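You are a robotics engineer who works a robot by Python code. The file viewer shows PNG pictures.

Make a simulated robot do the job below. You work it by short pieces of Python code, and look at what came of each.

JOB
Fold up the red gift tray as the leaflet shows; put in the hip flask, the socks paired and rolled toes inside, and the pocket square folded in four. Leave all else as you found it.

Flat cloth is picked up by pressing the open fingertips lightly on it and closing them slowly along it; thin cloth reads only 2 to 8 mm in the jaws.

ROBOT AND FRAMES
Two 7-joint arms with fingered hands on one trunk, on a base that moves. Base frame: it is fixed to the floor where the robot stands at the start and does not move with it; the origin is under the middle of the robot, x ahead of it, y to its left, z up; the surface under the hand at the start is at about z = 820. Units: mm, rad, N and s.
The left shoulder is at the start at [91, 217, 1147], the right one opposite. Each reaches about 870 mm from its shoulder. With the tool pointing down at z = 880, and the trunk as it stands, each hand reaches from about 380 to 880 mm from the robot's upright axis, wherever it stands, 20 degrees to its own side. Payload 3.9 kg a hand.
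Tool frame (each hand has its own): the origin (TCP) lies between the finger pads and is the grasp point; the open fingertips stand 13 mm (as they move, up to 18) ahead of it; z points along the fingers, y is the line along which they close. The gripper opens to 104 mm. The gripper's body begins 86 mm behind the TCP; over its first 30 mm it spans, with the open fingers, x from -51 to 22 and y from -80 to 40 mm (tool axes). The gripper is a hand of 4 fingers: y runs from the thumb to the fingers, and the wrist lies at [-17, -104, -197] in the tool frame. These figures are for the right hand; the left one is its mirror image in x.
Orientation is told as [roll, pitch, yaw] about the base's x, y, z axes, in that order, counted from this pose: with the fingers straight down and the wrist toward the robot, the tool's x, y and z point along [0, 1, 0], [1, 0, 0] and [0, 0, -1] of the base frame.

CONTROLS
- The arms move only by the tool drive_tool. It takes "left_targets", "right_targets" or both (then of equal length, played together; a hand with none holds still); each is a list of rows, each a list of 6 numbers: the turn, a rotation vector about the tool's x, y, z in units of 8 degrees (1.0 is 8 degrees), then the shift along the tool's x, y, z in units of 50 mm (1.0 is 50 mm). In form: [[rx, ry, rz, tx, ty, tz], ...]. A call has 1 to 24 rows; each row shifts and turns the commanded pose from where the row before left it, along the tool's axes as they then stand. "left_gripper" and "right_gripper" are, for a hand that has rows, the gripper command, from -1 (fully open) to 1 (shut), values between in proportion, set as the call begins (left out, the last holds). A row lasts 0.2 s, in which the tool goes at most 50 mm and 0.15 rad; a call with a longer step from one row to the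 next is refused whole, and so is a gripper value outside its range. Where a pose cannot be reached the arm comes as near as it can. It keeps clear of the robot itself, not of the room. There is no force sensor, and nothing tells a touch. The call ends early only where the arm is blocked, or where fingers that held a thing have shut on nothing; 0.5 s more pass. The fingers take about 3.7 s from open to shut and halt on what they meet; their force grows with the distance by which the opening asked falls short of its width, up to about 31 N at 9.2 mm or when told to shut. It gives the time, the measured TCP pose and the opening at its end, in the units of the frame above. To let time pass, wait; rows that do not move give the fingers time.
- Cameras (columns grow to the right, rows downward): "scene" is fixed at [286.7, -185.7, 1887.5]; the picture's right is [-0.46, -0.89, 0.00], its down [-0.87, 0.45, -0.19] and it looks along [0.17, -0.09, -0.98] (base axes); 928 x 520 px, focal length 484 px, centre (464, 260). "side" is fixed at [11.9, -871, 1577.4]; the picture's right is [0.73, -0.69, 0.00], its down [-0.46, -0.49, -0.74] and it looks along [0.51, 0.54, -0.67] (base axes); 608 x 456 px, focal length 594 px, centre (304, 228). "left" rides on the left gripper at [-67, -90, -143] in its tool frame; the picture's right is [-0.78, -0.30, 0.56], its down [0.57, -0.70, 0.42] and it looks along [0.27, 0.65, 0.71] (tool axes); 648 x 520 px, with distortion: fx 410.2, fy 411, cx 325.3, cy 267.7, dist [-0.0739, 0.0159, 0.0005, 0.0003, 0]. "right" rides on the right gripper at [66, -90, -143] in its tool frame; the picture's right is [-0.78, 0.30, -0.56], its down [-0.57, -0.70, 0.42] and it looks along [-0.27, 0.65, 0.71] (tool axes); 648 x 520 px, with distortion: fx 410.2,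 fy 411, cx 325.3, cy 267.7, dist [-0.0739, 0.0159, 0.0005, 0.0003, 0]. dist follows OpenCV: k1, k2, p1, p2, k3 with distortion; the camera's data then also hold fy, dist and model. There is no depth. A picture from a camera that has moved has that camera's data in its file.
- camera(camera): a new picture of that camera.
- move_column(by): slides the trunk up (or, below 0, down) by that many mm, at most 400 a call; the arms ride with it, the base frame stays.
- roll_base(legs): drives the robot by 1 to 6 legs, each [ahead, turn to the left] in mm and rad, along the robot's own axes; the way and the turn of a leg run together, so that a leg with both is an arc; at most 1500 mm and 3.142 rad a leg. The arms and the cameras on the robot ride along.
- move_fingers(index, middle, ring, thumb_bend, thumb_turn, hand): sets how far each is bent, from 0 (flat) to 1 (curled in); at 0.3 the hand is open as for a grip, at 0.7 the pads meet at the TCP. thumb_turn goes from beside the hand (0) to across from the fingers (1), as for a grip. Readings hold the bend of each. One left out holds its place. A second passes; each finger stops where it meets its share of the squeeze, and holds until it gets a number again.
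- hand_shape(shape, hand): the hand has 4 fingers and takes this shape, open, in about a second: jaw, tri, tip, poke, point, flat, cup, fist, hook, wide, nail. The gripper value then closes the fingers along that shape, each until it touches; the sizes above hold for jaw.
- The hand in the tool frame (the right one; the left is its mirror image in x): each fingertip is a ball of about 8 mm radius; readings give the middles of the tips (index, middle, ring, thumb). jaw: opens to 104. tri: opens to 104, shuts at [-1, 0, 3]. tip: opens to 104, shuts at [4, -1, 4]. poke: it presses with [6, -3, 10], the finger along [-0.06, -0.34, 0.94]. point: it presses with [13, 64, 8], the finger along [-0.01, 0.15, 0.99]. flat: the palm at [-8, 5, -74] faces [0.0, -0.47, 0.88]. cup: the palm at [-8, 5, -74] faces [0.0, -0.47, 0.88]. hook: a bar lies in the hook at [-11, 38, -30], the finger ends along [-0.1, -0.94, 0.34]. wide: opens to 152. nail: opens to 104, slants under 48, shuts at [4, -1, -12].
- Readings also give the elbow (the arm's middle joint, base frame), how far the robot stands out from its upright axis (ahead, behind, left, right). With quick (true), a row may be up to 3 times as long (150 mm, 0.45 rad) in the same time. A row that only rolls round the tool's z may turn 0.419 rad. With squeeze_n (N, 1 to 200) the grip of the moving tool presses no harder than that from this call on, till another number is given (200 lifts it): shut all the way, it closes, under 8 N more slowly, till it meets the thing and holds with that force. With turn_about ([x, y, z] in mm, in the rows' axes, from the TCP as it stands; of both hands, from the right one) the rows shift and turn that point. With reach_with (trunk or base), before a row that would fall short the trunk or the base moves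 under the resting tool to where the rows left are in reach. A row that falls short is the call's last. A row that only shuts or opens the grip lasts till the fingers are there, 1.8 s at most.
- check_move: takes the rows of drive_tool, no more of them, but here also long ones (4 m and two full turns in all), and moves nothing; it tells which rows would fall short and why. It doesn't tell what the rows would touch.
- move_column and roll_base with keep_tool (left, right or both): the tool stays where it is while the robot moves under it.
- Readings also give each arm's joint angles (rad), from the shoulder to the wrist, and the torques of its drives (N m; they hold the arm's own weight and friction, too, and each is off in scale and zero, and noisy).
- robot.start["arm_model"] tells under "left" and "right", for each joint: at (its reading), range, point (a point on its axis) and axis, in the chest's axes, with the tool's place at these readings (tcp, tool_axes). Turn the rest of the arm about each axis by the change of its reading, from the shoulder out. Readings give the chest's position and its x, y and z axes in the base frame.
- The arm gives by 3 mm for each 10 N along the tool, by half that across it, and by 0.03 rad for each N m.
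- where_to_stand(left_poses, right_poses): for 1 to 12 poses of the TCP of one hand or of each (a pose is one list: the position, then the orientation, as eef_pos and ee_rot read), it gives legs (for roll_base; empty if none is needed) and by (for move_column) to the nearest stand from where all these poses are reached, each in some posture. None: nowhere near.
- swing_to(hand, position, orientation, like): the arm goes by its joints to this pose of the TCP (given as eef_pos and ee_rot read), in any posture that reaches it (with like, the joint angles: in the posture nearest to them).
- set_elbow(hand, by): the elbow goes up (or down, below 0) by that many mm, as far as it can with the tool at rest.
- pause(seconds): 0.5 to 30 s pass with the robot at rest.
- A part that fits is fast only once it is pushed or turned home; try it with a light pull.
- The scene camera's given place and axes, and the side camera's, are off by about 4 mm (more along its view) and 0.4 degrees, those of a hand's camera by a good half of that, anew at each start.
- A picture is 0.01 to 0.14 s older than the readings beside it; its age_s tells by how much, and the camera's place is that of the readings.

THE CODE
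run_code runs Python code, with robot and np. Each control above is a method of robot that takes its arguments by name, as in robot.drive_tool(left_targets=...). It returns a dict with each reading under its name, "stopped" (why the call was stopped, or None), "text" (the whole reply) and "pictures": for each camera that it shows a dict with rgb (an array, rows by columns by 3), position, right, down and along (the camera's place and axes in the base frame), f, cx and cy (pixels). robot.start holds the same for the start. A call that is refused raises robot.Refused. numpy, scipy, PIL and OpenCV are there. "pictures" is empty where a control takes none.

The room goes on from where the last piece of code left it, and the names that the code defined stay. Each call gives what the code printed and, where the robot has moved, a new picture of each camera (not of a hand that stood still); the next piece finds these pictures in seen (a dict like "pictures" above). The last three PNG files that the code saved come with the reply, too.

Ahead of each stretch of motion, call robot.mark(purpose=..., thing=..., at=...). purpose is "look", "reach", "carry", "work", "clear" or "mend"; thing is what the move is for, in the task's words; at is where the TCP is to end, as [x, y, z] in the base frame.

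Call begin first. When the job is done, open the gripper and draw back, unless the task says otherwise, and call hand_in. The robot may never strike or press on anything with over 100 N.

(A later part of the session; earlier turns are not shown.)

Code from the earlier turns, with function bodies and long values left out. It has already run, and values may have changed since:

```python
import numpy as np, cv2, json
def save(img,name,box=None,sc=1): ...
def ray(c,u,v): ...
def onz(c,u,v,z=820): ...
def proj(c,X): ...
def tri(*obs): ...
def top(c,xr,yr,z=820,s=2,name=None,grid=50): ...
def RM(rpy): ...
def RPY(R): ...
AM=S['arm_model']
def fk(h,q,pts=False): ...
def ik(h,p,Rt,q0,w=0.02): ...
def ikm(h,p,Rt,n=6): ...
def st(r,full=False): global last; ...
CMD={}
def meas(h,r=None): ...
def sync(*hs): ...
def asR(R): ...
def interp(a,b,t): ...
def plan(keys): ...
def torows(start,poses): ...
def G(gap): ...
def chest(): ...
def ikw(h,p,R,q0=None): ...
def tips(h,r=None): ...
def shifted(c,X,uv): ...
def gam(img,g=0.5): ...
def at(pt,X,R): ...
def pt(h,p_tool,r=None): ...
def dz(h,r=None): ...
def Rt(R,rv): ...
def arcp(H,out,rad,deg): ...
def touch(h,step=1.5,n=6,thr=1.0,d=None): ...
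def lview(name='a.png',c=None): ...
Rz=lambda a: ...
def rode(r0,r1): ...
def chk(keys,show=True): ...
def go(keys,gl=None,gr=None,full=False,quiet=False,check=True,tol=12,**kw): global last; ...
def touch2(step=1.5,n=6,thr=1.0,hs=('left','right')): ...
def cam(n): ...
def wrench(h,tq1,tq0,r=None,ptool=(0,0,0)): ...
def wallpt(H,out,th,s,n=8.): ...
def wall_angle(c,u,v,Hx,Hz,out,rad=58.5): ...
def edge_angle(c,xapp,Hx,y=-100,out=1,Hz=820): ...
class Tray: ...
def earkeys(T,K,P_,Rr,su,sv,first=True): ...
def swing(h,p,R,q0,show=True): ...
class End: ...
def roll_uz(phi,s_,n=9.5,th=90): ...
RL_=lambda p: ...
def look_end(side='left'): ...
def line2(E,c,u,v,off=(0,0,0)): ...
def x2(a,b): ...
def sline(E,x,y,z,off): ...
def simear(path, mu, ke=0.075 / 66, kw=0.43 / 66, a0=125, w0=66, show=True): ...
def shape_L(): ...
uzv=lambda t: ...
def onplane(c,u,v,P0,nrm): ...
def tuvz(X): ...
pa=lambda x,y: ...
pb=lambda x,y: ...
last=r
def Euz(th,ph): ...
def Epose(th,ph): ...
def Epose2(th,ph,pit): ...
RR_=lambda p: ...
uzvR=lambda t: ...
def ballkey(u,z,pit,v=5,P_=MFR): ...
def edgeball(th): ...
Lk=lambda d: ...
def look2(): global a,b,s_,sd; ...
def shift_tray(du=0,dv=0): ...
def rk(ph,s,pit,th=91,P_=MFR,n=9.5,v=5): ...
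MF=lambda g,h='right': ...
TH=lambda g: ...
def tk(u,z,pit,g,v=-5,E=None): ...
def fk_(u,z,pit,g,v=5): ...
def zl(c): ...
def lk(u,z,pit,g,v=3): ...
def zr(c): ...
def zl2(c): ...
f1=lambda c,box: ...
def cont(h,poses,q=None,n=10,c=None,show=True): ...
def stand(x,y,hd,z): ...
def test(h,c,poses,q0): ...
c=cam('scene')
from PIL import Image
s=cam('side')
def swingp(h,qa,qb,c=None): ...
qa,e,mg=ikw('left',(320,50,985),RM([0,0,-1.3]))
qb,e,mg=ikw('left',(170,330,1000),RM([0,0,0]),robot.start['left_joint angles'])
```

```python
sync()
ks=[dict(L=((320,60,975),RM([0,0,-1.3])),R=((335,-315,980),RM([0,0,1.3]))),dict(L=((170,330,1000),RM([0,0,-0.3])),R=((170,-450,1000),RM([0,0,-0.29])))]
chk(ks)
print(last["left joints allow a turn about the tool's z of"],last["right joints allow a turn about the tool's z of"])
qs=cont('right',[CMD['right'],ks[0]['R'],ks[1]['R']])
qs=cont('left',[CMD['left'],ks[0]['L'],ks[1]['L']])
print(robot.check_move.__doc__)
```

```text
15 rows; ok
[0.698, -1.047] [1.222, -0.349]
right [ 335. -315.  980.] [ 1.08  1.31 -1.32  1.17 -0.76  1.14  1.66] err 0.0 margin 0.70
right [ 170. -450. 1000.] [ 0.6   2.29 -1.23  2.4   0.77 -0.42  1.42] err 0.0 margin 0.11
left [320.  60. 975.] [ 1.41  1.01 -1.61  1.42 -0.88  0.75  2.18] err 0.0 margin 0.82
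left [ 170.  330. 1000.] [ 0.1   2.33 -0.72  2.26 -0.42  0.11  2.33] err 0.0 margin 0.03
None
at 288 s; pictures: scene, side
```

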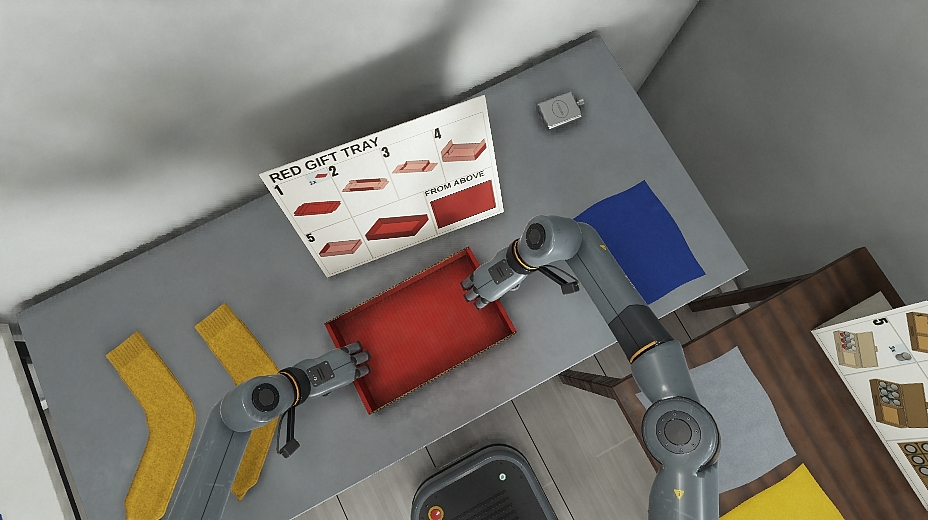

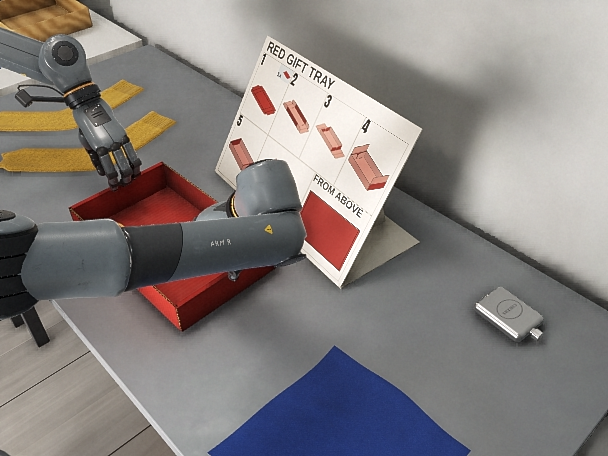

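```python
robot.mark(purpose='clear',thing='red gift tray',at=[185,-450,980])
ks=[dict(L=((325,60,965),RM([0,0,-1.35])),R=((340,-315,965),RM([0,0,1.3]))),dict(L=((175,330,980),RM([0,0,-0.5])),R=((185,-450,980),RM([0,0,-0.29])))]
r=go(ks,gr=-1,squeeze_n=200); st(r,True)
print(last["left joints allow a turn about the tool's z of"],last["right joints allow a turn about the tool's z of"], last['stands out'])
```

```text
left [173.9 330.2 978.4] [-0.002 -0.004 -0.494] err [-1.1  0.2 -1.6] [-0.004 -0.003  0.006] gap 39.1 q [ 1.71  2.07 -2.18  2.09 -1.19  0.47  2.64]
right [ 185.2 -449.2  980.8] [-0.002 -0.004 -0.29 ] err [0.2 0.8 0.8] [-0.003 -0.003 -0.   ] gap 96.6 q [-0.21  2.49 -0.64  2.08 -0.56 -0.04  3.03]
left [173.9 330.2 978.4] [-0.002 -0.004 -0.494] jaw gap 39.1 q [ 1.71  2.07 -2.18  2.09 -1.19  0.47  2.64]
    bend [0.54, 0.55, 0.55, 0.55, 1.0] tips [[-9.3, 27.5, 4.0], [11.1, 28.2, 3.4], [32.2, 28.2, -0.5], [-0.1, -28.8, 3.6]] tq [8.86, -0.3, 7.74, -0.36, 0.9, -0.63, 0.35] elb [-206.0, 497.0, 1315.1]
right [ 185.2 -449.2  980.8] [-0.002 -0.004 -0.29 ] jaw gap 96.6 q [-0.21  2.49 -0.64  2.08 -0.56 -0.04  3.03]
    bend [0.3, 0.3, 0.3, 0.36, 0.98] tips [[11.7, 59.4, 2.9], [-11.4, 59.2, 3.5], [-35.2, 59.3, 1.4], [0.6, -59.6, -0.2]] tq [5.53, 8.68, 3.25, -4.33, 0.49, -0.77, 0.02] elb [-142.1, -415.0, 1441.0]
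base [-262.3, -3.5, 0.004] chest [-264.0, -1.1, 1228.1] t 292.8
[5.934, 0.0] [0.0, -6.283] [520.0, 240.0, 560.0, 540.0]
at 293 s; pictures: scene, right, left, side
```

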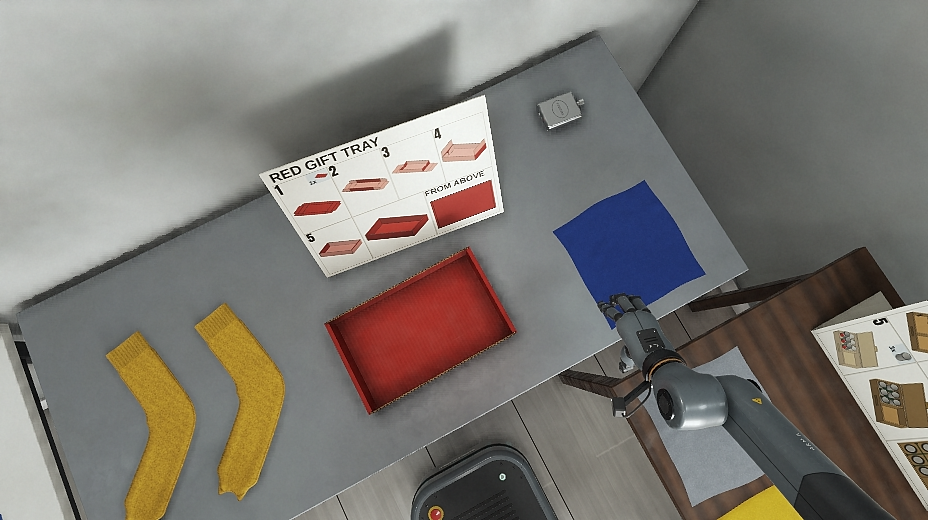

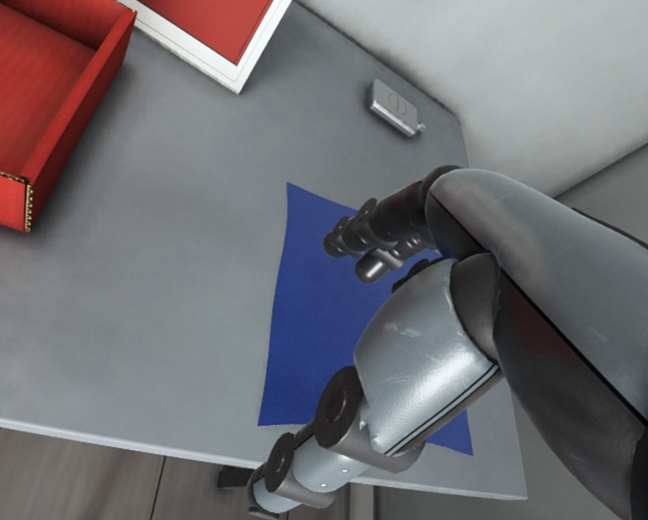

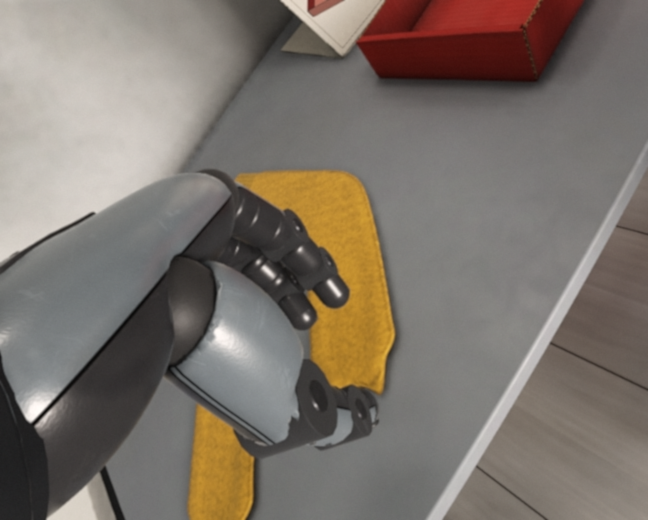

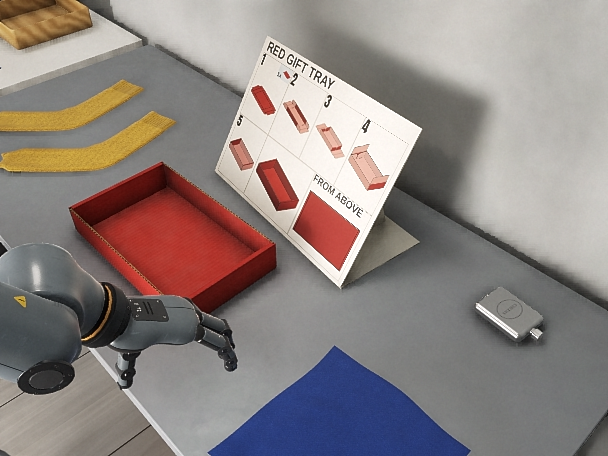

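```python
ref_scene=cam('scene'); ref_side=cam('side'); ref_left=cam('left'); ref_right=cam('right')
robot.mark(purpose='reach',thing='hip flask',at=[685,-643,930])
r=robot.roll_base(legs=[[0,-0.5],[228,0],[55,0.66]]); st(r,True); sync(); print(r['stands out'])
top(ref_scene,(620,760),(-740,-570),z=842,s=6,name='a.png',grid=20)
```

```text
left [371.7 273.5 979. ] [ 0.    -0.002 -0.337] jaw gap 39.1 q [ 1.7   2.07 -2.17  2.09 -1.19  0.48  2.64]
    bend [0.54, 0.55, 0.55, 0.55, 1.0] tips [[-9.3, 27.5, 4.0], [11.1, 28.2, 3.4], [32.2, 28.2, -0.5], [-0.1, -28.8, 3.6]] tq [8.82, 0.11, 7.7, -0.42, 0.81, -0.62, 0.35] elb [-28.9, 379.9, 1314.9]
right [ 504.8 -494.   979.9] [ 0.    -0.004 -0.132] jaw gap 96.6 q [-0.21  2.49 -0.64  2.08 -0.55 -0.05  3.02]
    bend [0.3, 0.3, 0.3, 0.36, 0.98] tips [[11.7, 59.4, 2.9], [-11.4, 59.2, 3.5], [-35.2, 59.3, 1.4], [0.6, -59.6, -0.2]] tq [6.42, 8.46, 2.65, -4.02, 0.48, -0.88, 0.02] elb [177.1, -511.1, 1440.0]
base [-8.9, -120.1, 0.161] chest [-8.8, -121.9, 1228.1] t 300.1
[520.0, 240.0, 560.0, 540.0]
at 300 s; pictures: scene, right, left, side, a.png
```

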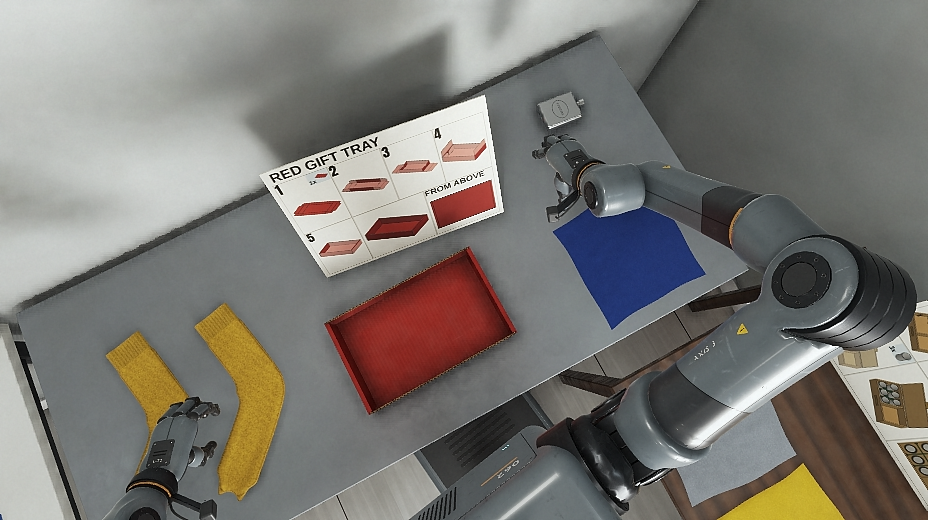

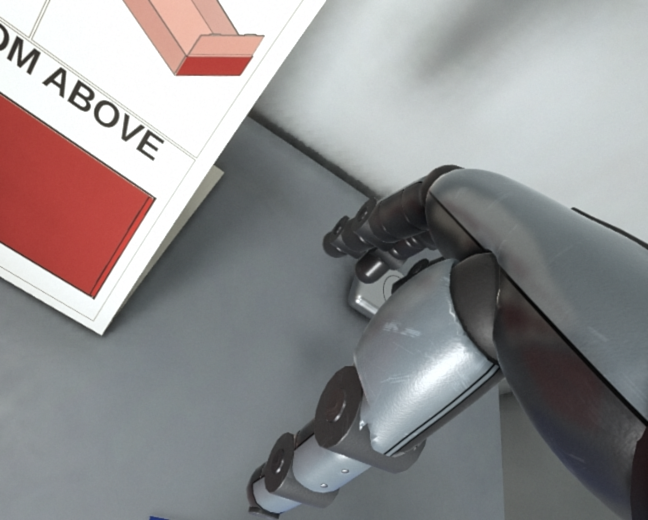

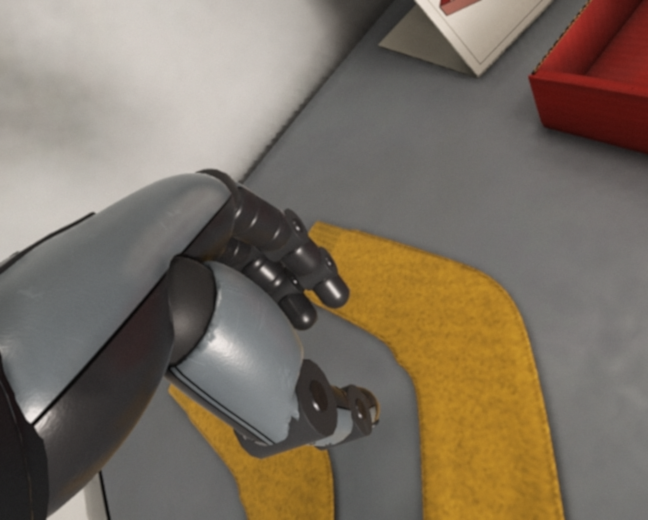

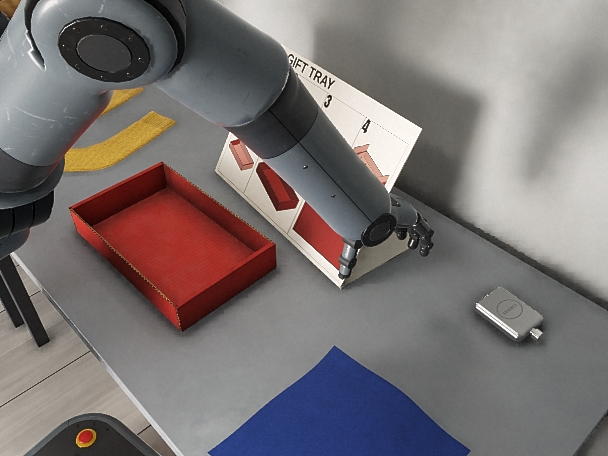

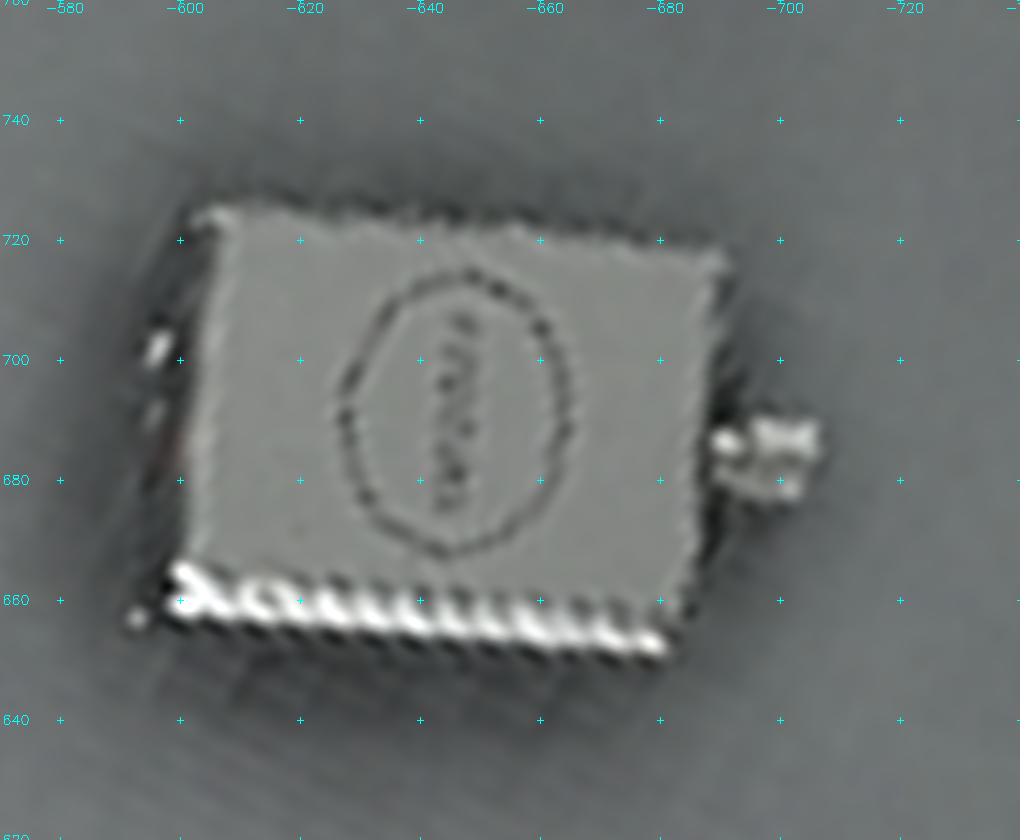

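```python
Rf=RM([0,0,-0.085])
qb,e,mg=ikw('right',(684,-641,910),Rf,[0.31,1.46,-0.52,1.39,1.38,-0.7,0.23]); print(qb.round(2),e,mg)
swingp('right',last['right_joint angles'],qb)
cont('right',[((684,-641,910),Rf),((684,-641,836),Rf),((670,-630,900),Rf),((480,-490,950),Rf),((420,-300,950),RM([0,0,0.03])),((420,-110,930),RM([0,0,0.03])),((420,-110,840),RM([0,0,0.03]))] if False else [(np.array((684,-641,910.)),Rf),((684,-641,836),Rf),((670,-630,900),Rf),((480,-490,950),Rf),((420,-300,950),RM([0,0,0.03])),((420,-110,930),RM([0,0,0.03])),((420,-110,840),RM([0,0,0.03]))],q=qb)
```

```text
[ 0.42  1.3  -0.51  1.21  1.27 -0.76  0.2 ] 6.503131765371465e-06 1.179330064150215
  t0.00 tcp [ 505. -493.  980.] z [ 0. -0. -1.] wrist [ 399. -496. 1177.] elbow [ 177. -512. 1440.] cam [ 424. -416. 1123.]
  t0.12 tcp [ 578. -518. 1024.] z [ 0.21 -0.03 -0.98] wrist [ 434. -518. 1195.] elbow [ 167. -543. 1413.] cam [ 468. -439. 1145.]
  t0.25 tcp [ 631. -559. 1065.] z [ 0.35 -0.09 -0.93] wrist [ 463. -545. 1210.] elbow [ 162. -569. 1382.] cam [ 507. -470. 1162.]
  t0.38 tcp [ 665. -610. 1090.] z [ 0.42 -0.17 -0.89] wrist [ 486. -575. 1219.] elbow [ 162. -588. 1346.] cam [ 540. -506. 1171.]
  t0.50 tcp [ 681. -661. 1092.] z [ 0.41 -0.24 -0.88] wrist [ 506. -605. 1218.] elbow [ 168. -601. 1307.] cam [ 566. -543. 1168.]
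  t0.62 tcp [ 685. -698. 1068.] z [ 0.33 -0.26 -0.9 ] wrist [ 523. -632. 1206.] elbow [ 179. -607. 1268.] cam [ 583. -574. 1152.]
  t0.75 tcp [ 684. -710. 1022.] z [ 0.22 -0.22 -0.95] wrist [ 540. -651. 1181.] elbow [ 195. -605. 1230.] cam [ 593. -590. 1123.]
  t0.88 tcp [ 683. -691.  966.] z [ 0.1  -0.13 -0.99] wrist [ 558. -657. 1147.] elbow [ 215. -595. 1194.] cam [ 599. -588. 1088.]
  t1.00 tcp [ 684. -641.  910.] z [-0.  0. -1.] wrist [ 579. -649. 1107.] elbow [ 238. -578. 1162.] cam [ 600. -568. 1053.]
right [ 684. -641.  836.] [ 0.39  1.05 -0.35  1.03  1.1  -0.75  0.06] err 0.0 margin 1.00
right [ 670. -630.  900.] [ 0.29  1.26 -0.37  1.3   1.16 -0.79  0.25] err 0.0 margin 1.03
right [ 480. -490.  950.] [ 0.25  2.24 -1.08  2.31  0.24 -0.31  1.89] err 0.0 margin 0.21
right [ 420. -300.  950.] [-0.55  2.57 -0.14  2.51  0.04 -0.56  2.53] err 0.1 margin 0.00
right [ 420. -110.  930.] [-1.15  2.57  0.84  2.51  0.63 -0.98  2.19] err 0.2 margin 0.00
right [ 420. -110.  840.] [-1.15  2.57  0.61  2.47  0.36 -0.82  2.33] err 0.4 margin 0.00
at 300 s; pictures: none, as the robot has not moved
```

```python
robot.mark(purpose='reach',thing='hip flask',at=[684,-641,836])
r=robot.swing_to(hand='right',position=[682,-641,905],orientation=[0,0,-0.085],like=[float(x) for x in qb]); st(r,True); sync('right')
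a=cam('right'); top(a,(620,760),(-740,-570),z=845,s=6,name='a.png',grid=20)
```

```text
left [371.9 274.  978.6] [ 0.     0.    -0.337] jaw gap 39.1 q [ 1.7   2.07 -2.17  2.09 -1.19  0.48  2.64]
    bend [0.54, 0.55, 0.55, 0.55, 1.0] tips [[-9.3, 27.5, 4.0], [11.1, 28.2, 3.4], [32.2, 28.2, -0.5], [-0.1, -28.8, 3.6]] tq [9.59, -0.04, 7.79, -0.44, 0.9, -0.7, 0.32] elb [-28.9, 379.9, 1314.9]
right [ 681.6 -640.8  904.9] [ 0.002  0.    -0.086] jaw gap 96.6 q [ 0.39  1.28 -0.48  1.22  1.25 -0.77  0.2 ]
    bend [0.3, 0.3, 0.3, 0.36, 0.98] tips [[11.7, 59.4, 2.9], [-11.4, 59.2, 3.5], [-35.2, 59.3, 1.4], [0.6, -59.6, -0.2]] tq [8.87, 14.48, 7.23, 1.05, -0.95, 1.09, 0.13] elb [235.0, -578.2, 1155.9]
base [-8.8, -120.1, 0.161] chest [-8.5, -121.4, 1227.7] t 303.8
at 304 s; pictures: scene, right, side, a.png
```

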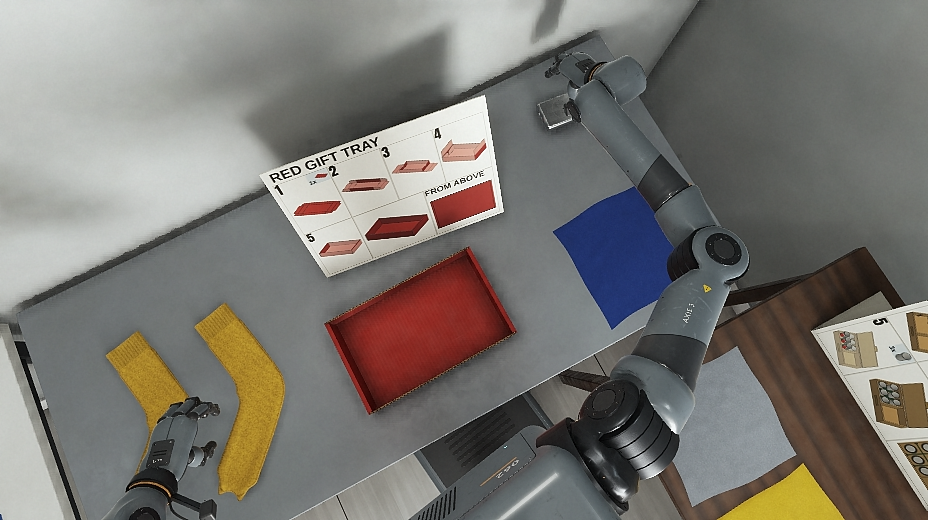

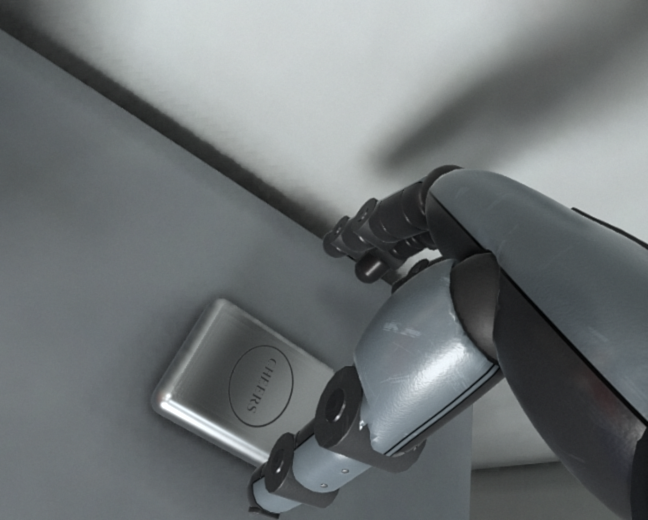

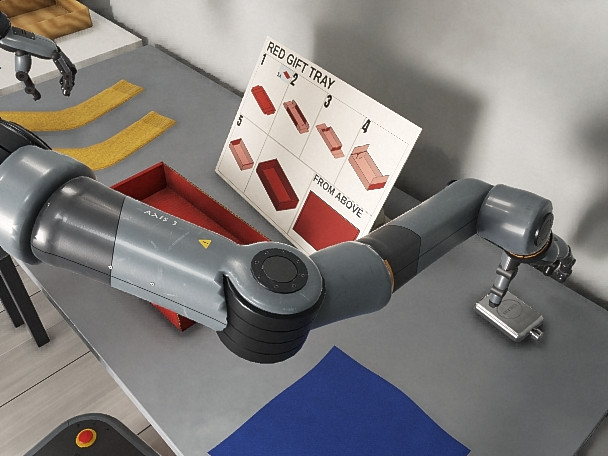

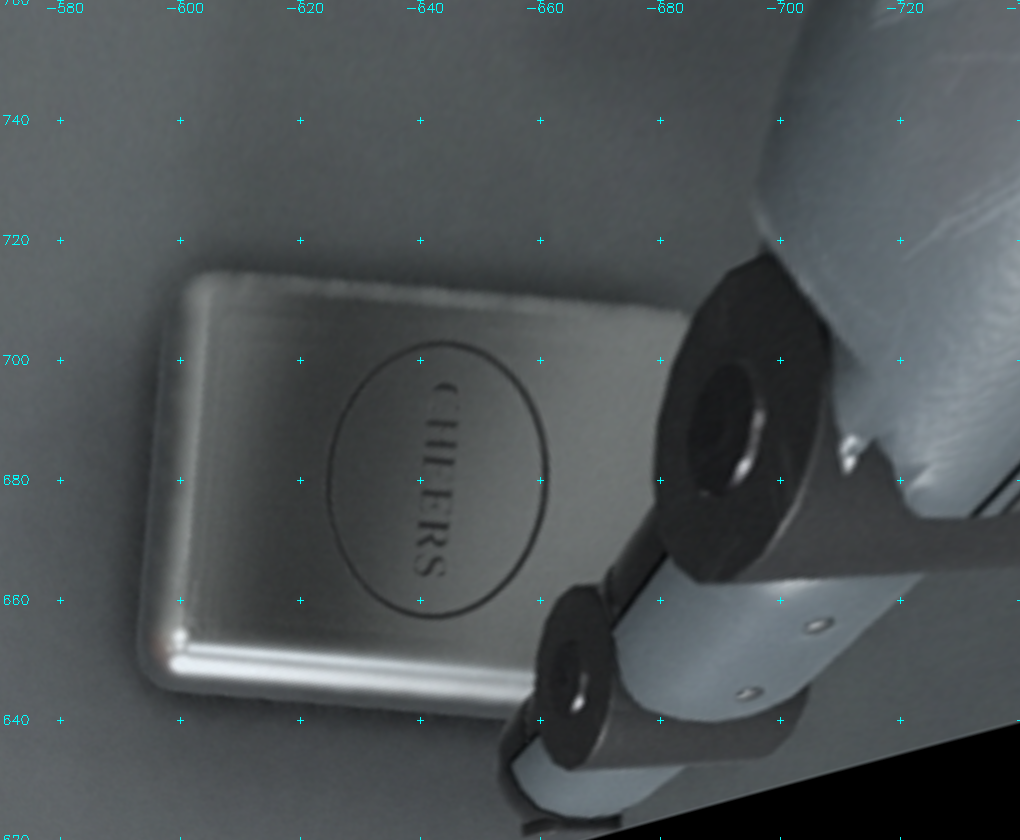

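```python
Rf=RM([0,0,-0.081])
r=go([dict(R=((680,-641,860),Rf),v=25),dict(R=((680,-641,837.5),Rf),v=10)],gr=G(92),full=True)
r=go([dict(R=(CMD['right'][0],None),n=1)],gr=1,squeeze_n=20,full=True)
```

```text
right [ 680.7 -641.7  837.6] [ 0.     0.    -0.079] err [ 0.7 -0.7  0.1] [0.    0.    0.002] gap 92.2 q [ 0.41  1.15 -0.52  1.07  1.22 -0.67  0.12]
    bend [0.35, 0.34, 0.35, 0.34, 0.98] tips [[11.4, 53.1, 3.6], [-11.5, 53.8, 4.3], [-34.1, 53.6, 0.1], [0.8, -55.3, 2.8]] tq [8.92, 12.92, 5.82, 0.83, -0.79, 1.19, 0.12]
right [ 680.2 -641.8  837.4] [ 0.     0.    -0.079] err [ 0.2 -0.8 -0.1] [0.    0.    0.002] gap 64.5 q [ 0.41  1.15 -0.52  1.07  1.22 -0.67  0.12]
    bend [0.46, 0.46, 0.46, 0.44, 1.0] tips [[10.4, 37.8, 4.2], [-11.1, 38.2, 3.5], [-32.8, 39.0, 1.2], [-1.0, -43.1, 2.9]] tq [9.34, 13.98, 6.45, 1.31, -0.79, 1.28, 0.09]
at 309 s; pictures: scene, right, side
```

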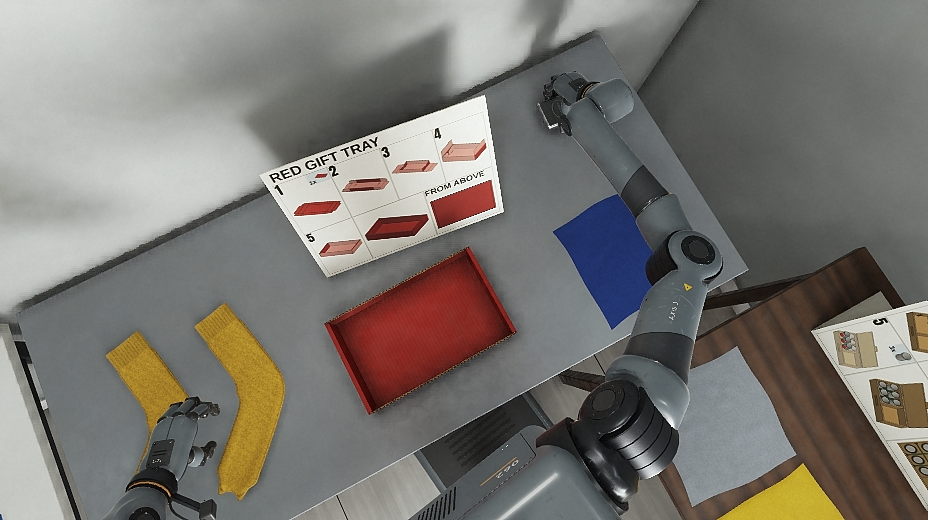

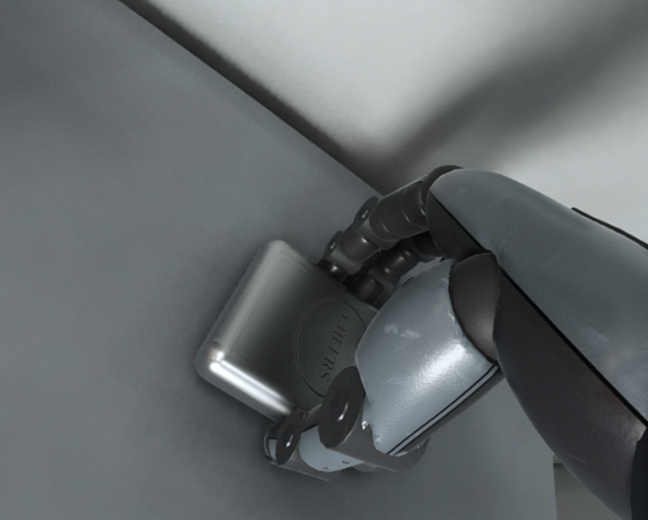

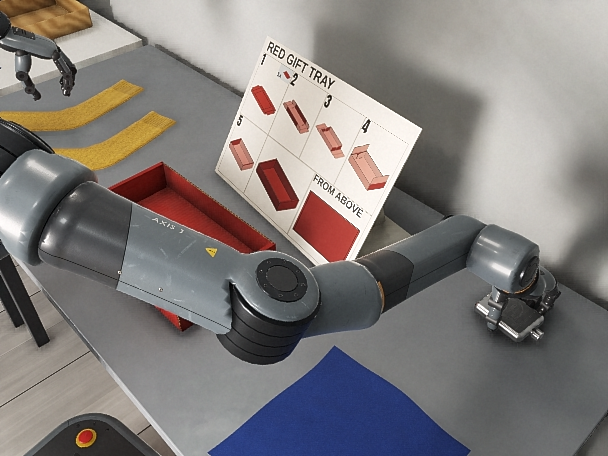

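```python
robot.mark(purpose='carry',thing='hip flask',at=[402,-38,842])
Rt0=RM([0,0,0.028])
ks=[dict(R=((677,-639,865),Rf),v=14),dict(R=((640,-620,895),Rf),v=30),dict(R=((510,-535,918),RM([0,0,0.0])),v=45),dict(R=((465,-400,918),RM([0,0,0.1])),v=45),dict(R=((445,-200,918),RM([0,0,0.1])),v=45),dict(R=((402,-38,908),Rt0),v=42),dict(R=((402,-38,842),Rt0))]
print(chk(ks))
r=go(ks[:2],full=True)
```

```text
23 rows; ok
True
right [ 640.1 -620.3  895.3] [-0.002 -0.002 -0.079] err [ 0.1 -0.3  0.3] [-0.002 -0.002  0.002] gap 64.0 q [ 0.16  1.4  -0.42  1.47  1.18 -0.68  0.4 ]
    bend [0.46, 0.46, 0.46, 0.45, 1.0] tips [[10.5, 39.1, 4.0], [-11.1, 38.2, 3.5], [-32.8, 39.0, 1.2], [0.2, -42.5, 3.5]] tq [8.25, 13.73, 8.17, -0.02, -0.93, 1.18, 0.07]
at 311 s; pictures: scene, right, side
```

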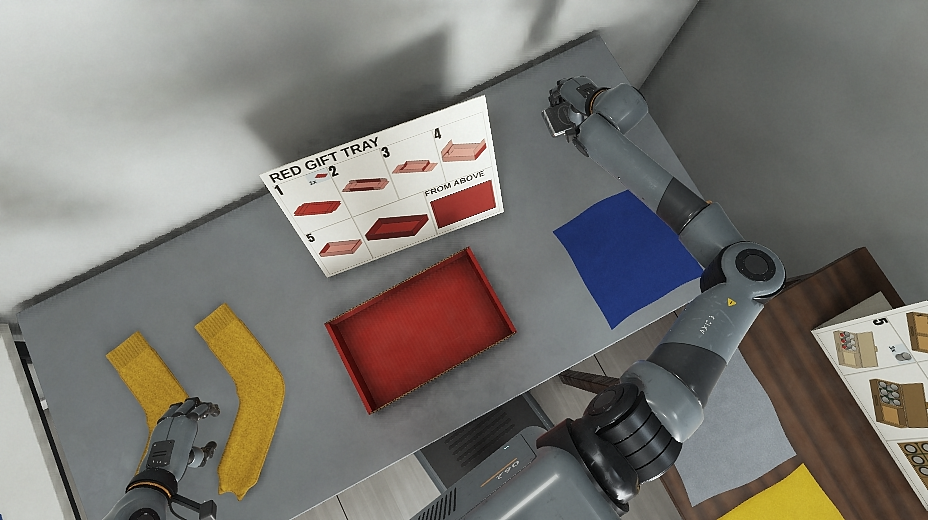

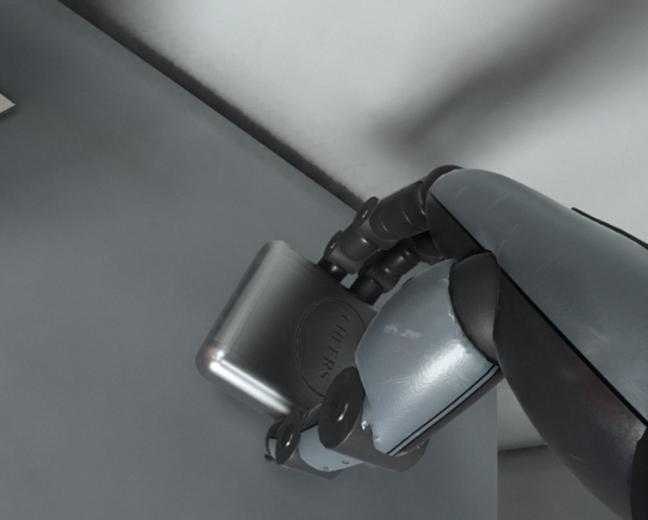

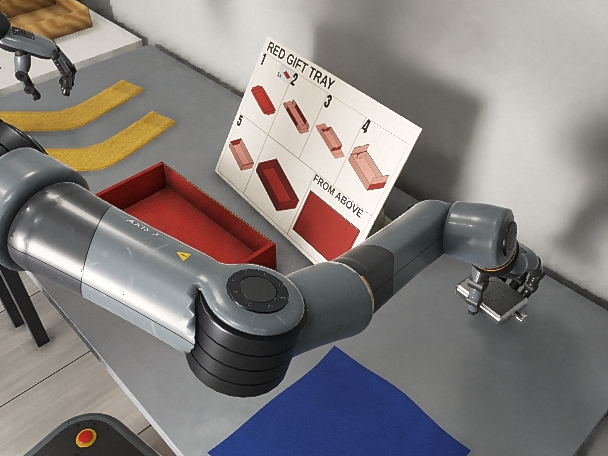

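```python
r=go(ks[2:6],full=True)
a=cam('right'); top(a,(330,520),(-140,70),z=882,s=4,name='a.png',grid=20)
```

```text
right [402.  -38.5 907.6] [ 0.004 -0.002  0.03 ] err [ 0.  -0.5 -0.4] [ 0.004 -0.002  0.002] gap 63.8 q [ 0.53  0.45 -1.21  2.17  0.   -1.84  1.49]
    bend [0.46, 0.46, 0.46, 0.45, 0.99] tips [[10.5, 39.1, 4.0], [-11.1, 38.2, 3.5], [-32.8, 39.0, 1.2], [0.2, -42.5, 3.5]] tq [7.57, -0.76, 4.71, 5.18, -1.44, 0.46, 0.07]
at 315 s; pictures: scene, right, side, a.png
```

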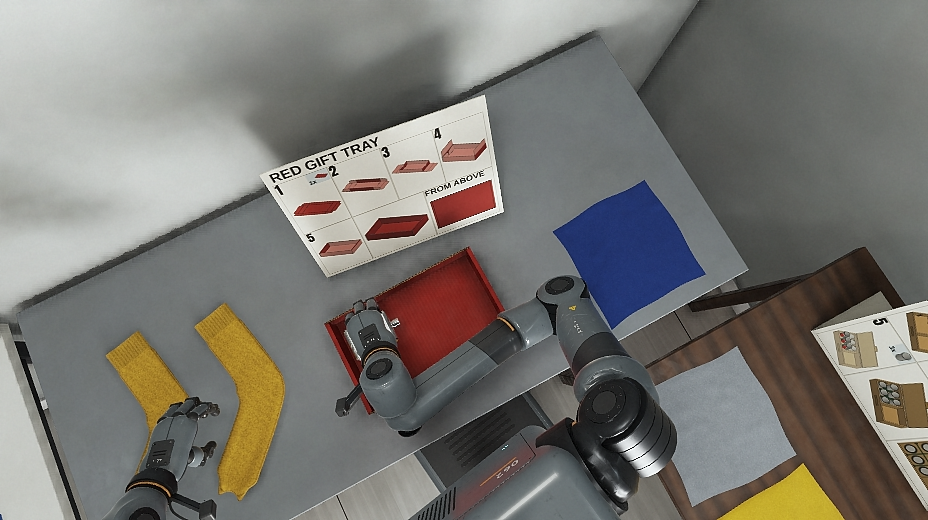

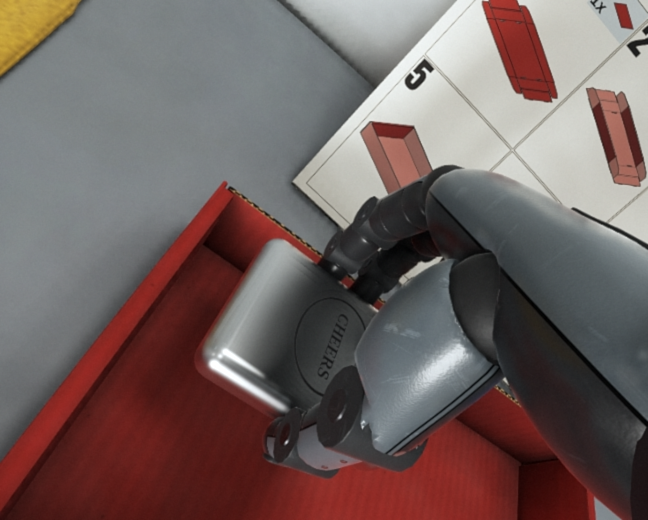

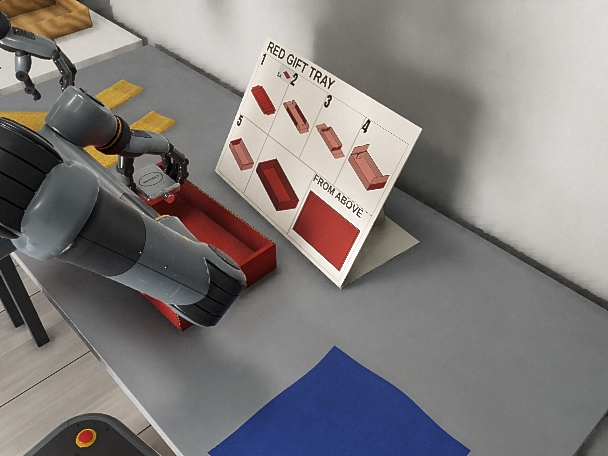

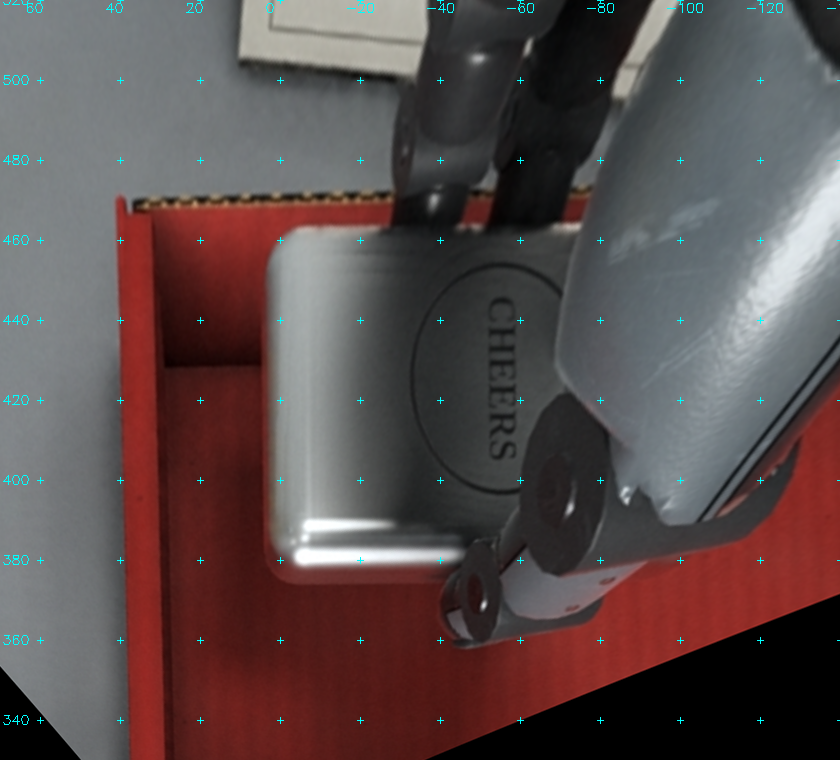

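```python
st(last,True)
qs=cont('right',[CMD['right'],((401,-33,842),Rt0)])
c_,A_=chest(); p,R,Pn,Ax=fk('right',qs[-1],True); print((c_+Pn@A_.T).round(0))
p,R,Pn,Ax=fk('right',last['right_joint angles'],True); print((c_+Pn@A_.T).round(0))
```

```text
left [371.8 273.5 978.8] [ 0.     0.    -0.337] jaw gap 39.1 q [ 1.73  2.07 -2.2   2.09 -1.2   0.48  2.64]
    bend [0.54, 0.55, 0.55, 0.55, 1.0] tips [[-9.3, 27.5, 4.0], [11.1, 28.2, 3.4], [32.2, 28.2, -0.5], [-0.1, -28.8, 3.6]] tq [9.47, -0.28, 7.56, -0.66, 0.84, -0.69, 0.36] elb [-30.0, 380.0, 1314.1]
right [402.  -38.5 907.6] [ 0.004 -0.002  0.03 ] jaw gap 63.8 q [ 0.53  0.45 -1.21  2.17  0.   -1.84  1.49]
    bend [0.46, 0.46, 0.46, 0.45, 0.99] tips [[10.5, 39.1, 4.0], [-11.1, 38.2, 3.5], [-32.8, 39.0, 1.2], [0.2, -42.5, 3.5]] tq [7.57, -0.76, 4.71, 5.18, -1.44, 0.46, 0.07] elb [275.0, -390.1, 1001.9]
base [-8.9, -120.1, 0.161] chest [-8.4, -122.2, 1227.6] t 314.7
right [401. -33. 842.] [-0.01  0.07 -0.96  1.92 -0.53 -1.54  1.03] err 0.0 margin 0.33
[[  85. -262. 1228.]
 [  96. -331. 1227.]
 [  97. -337. 1141.]
 [ 111. -325.  937.]
 [ 160. -223.  940.]
 [ 297.  -53. 1038.]
 [ 330.  -52.  995.]]
[[  85. -262. 1228.]
 [ 106. -329. 1230.]
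 [ 155. -355. 1164.]
 [ 275. -390. 1002.]
 [ 279. -277. 1007.]
 [ 298.  -59. 1104.]
 [ 331.  -57. 1060.]]
at 315 s; pictures: none, as the robot has not moved
```

```python
r=robot.set_elbow(hand='right',by=110); st(r,True); print(r['text'][:200])
```

```text
left [372.1 274.4 978. ] [-0.002 -0.002 -0.337] jaw gap 39.1 q [ 1.73  2.07 -2.2   2.09 -1.2   0.48  2.64]
    bend [0.54, 0.55, 0.55, 0.55, 1.0] tips [[-9.3, 27.5, 4.0], [11.1, 28.2, 3.4], [32.2, 28.2, -0.5], [-0.1, -28.8, 3.6]] tq [8.8, -0.79, 7.46, -0.79, 0.95, -0.68, 0.26] elb [-29.0, 380.1, 1314.9]
right [401.7 -38.  906.8] [-0.004  0.     0.028] jaw gap 63.6 q [ 0.97  0.65 -1.5   2.25  0.36 -1.74  1.91]
    bend [0.46, 0.46, 0.46, 0.45, 0.99] tips [[10.5, 39.1, 4.0], [-11.1, 38.2, 3.5], [-32.8, 39.0, 1.2], [0.2, -42.5, 3.5]] tq [8.63, 1.18, 6.42, 3.12, -1.43, -0.16, 0.06] elb [361.0, -400.9, 1108.1]
base [-8.9, -120.1, 0.161] chest [-8.4, -121.0, 1228.4] t 315.9
clock: 315.9
left_eef_pos: [372.1, 274.4, 978.0]
left_ee_rot: [-0.002, -0.002, -0.337]
left_finger_gap: 39.1
left_shape: jaw
left_bend: [0.54, 0.55, 0.55, 0.55, 1.0]
left_fingertips: [[-9.3, 27.5, 4.0
at 316 s; pictures: scene, side
```

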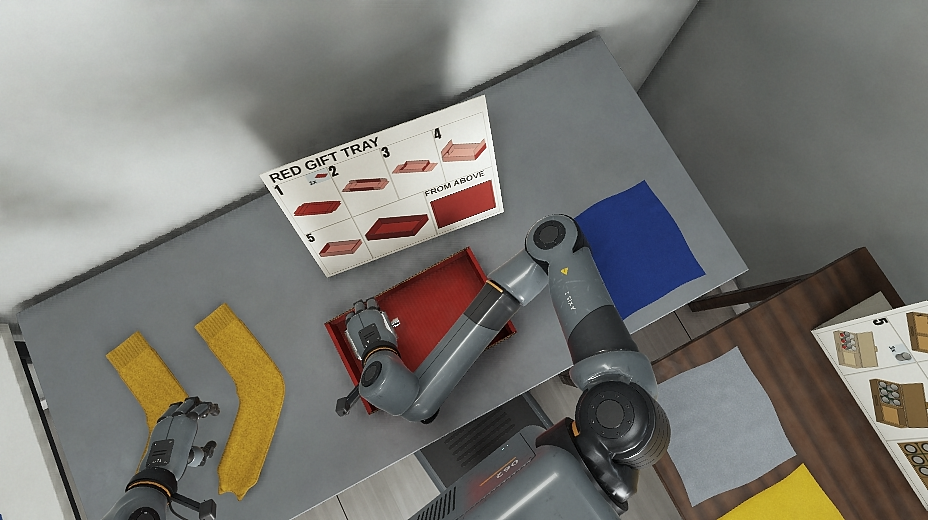

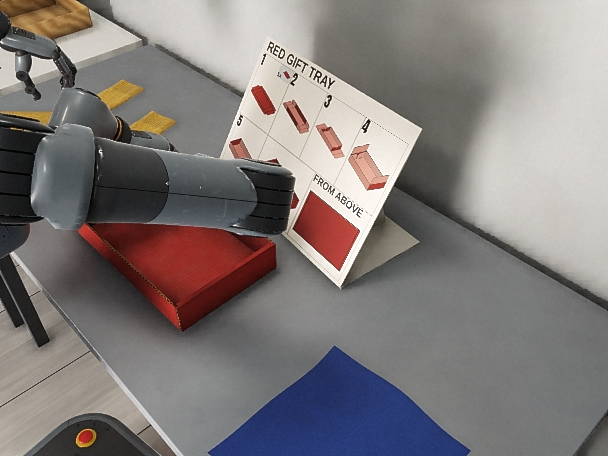

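```python
r=go([dict(R=((401,-33,875),Rt0),v=18),dict(R=((401,-33,844),Rt0),v=11)],full=True); print(r['right_elbow'])
r=touch('right',step=1.5,n=5,thr=0.9)
```

```text
right [401.2 -33.5 843. ] [-0.004  0.     0.028] err [ 0.2 -0.5 -1. ] [-0.004 -0.    -0.   ] gap 63.4 q [ 0.92  0.6  -1.61  2.1   0.25 -1.63  1.95]
    bend [0.46, 0.46, 0.46, 0.45, 0.99] tips [[10.5, 39.1, 4.0], [-11.1, 38.2, 3.5], [-32.8, 39.0, 1.2], [0.2, -42.5, 3.5]] tq [8.43, 0.5, 6.31, 3.79, -1.6, -0.07, 0.04]
[350.9, -394.1, 1085.8]
0 cmd [401.  -33.  842.5] meas [401.2 -33.3 841.4] err -0.1 df 0.0 F (array([-0.6,  0.3,  0.4]), 0.39)
1 cmd [401. -33. 841.] meas [401.2 -33.8 839.6] err -0.4 df 0.0 F (array([-0.9,  0.2,  0.5]), 0.98)
2 cmd [401.  -33.  839.5] meas [401.1 -33.3 838.1] err -0.4 df 0.0 F (array([-1.1, -0.1,  0.7]), 0.6)
3 cmd [401. -33. 838.] meas [400.9 -33.3 837.4] err 0.4 df 0.0 F (array([0.1, 0.7, 0.3]), 0.81)
4 cmd [401.  -33.  836.5] meas [401.2 -33.1 837.2] err 1.7 df 0.0 F (array([-1. , -1.3,  4.1]), 0.36)
at 320 s; pictures: scene, right, side
```

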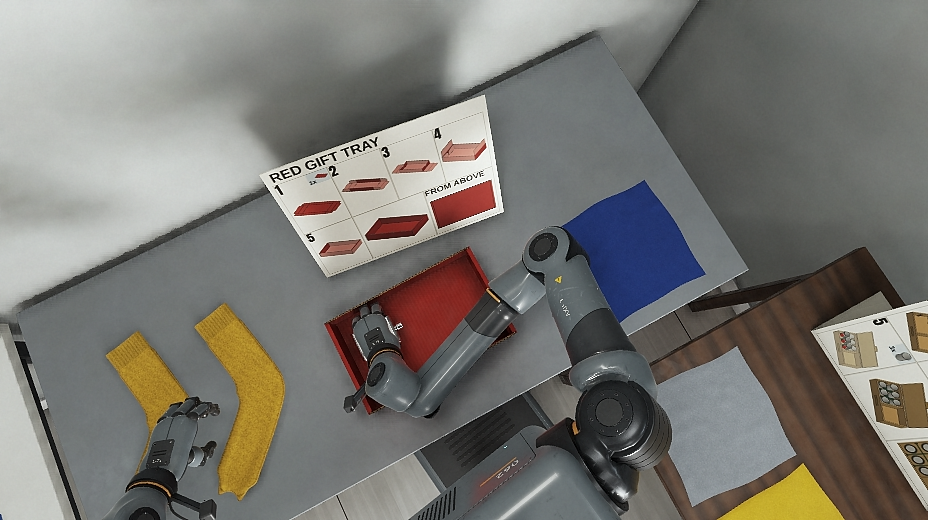

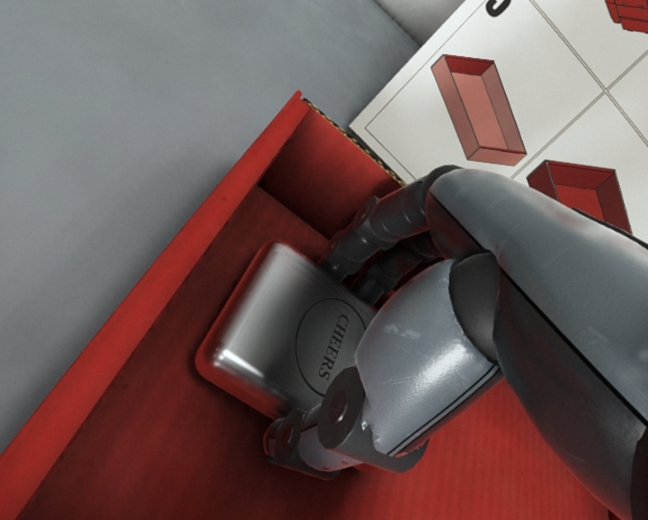

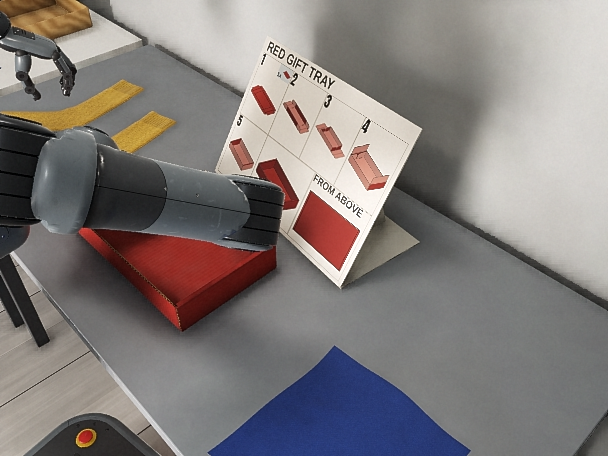

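```python
robot.mark(purpose='clear',thing='hip flask',at=[405,-45,960])
r=go([dict(R=((401,-33,838.5),Rt0),n=1)],gr=G(75),squeeze_n=200,full=True)
print(r['right_finger_gap'])
if r['right_finger_gap']<70: r=go([dict(R=((401,-33,838.5),Rt0),n=1)],full=True)
assert r['right_finger_gap']>70
r=go([dict(R=((400,-33,870),Rt0),v=16),dict(R=((410,-45,960),RM([0,0,0.1])),v=32)],full=True); print(r['right_elbow'],r['stands out'])
```

```text
right [401.  -33.1 837.3] [-0.004  0.     0.028] err [ 0.  -0.1 -1.2] [-0.004 -0.    -0.   ] gap 68.0 q [ 0.91  0.6  -1.62  2.09  0.24 -1.62  1.95]
    bend [0.45, 0.45, 0.45, 0.43, 0.99] tips [[10.7, 41.2, 3.5], [-10.9, 41.2, 3.7], [-32.7, 40.3, 1.4], [0.3, -44.8, 2.8]] tq [8.4, 0.73, 5.67, 2.88, -1.47, -0.24, 0.15]
68.0
right [401.  -33.1 837.2] [-0.004  0.     0.028] err [ 0.  -0.1 -1.3] [-0.004 -0.    -0.   ] gap 75.6 q [ 0.91  0.6  -1.62  2.09  0.23 -1.62  1.95]
    bend [0.42, 0.41, 0.42, 0.41, 0.99] tips [[11.2, 44.1, 3.8], [-10.2, 46.5, 3.6], [-32.7, 44.9, 1.3], [-0.7, -47.9, 2.8]] tq [8.62, 0.88, 5.66, 3.25, -1.33, -0.11, 0.02]
right [409.3 -45.4 959.3] [-0.002  0.     0.101] err [-0.7 -0.4 -0.7] [-0.002 -0.     0.001] gap 75.4 q [ 1.02  0.73 -1.39  2.36  0.47 -1.75  1.81]
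    bend [0.41, 0.41, 0.41, 0.41, 0.99] tips [[11.5, 45.2, 3.8], [-10.2, 46.5, 3.6], [-33.1, 44.6, 0.2], [-0.4, -47.5, 2.7]] tq [9.39, 1.54, 5.96, 2.25, -1.44, -0.16, 0.09]
[367.9, -416.0, 1132.9] [510.0, 240.0, 560.0, 410.0]
at 322 s; pictures: scene, right, side
```

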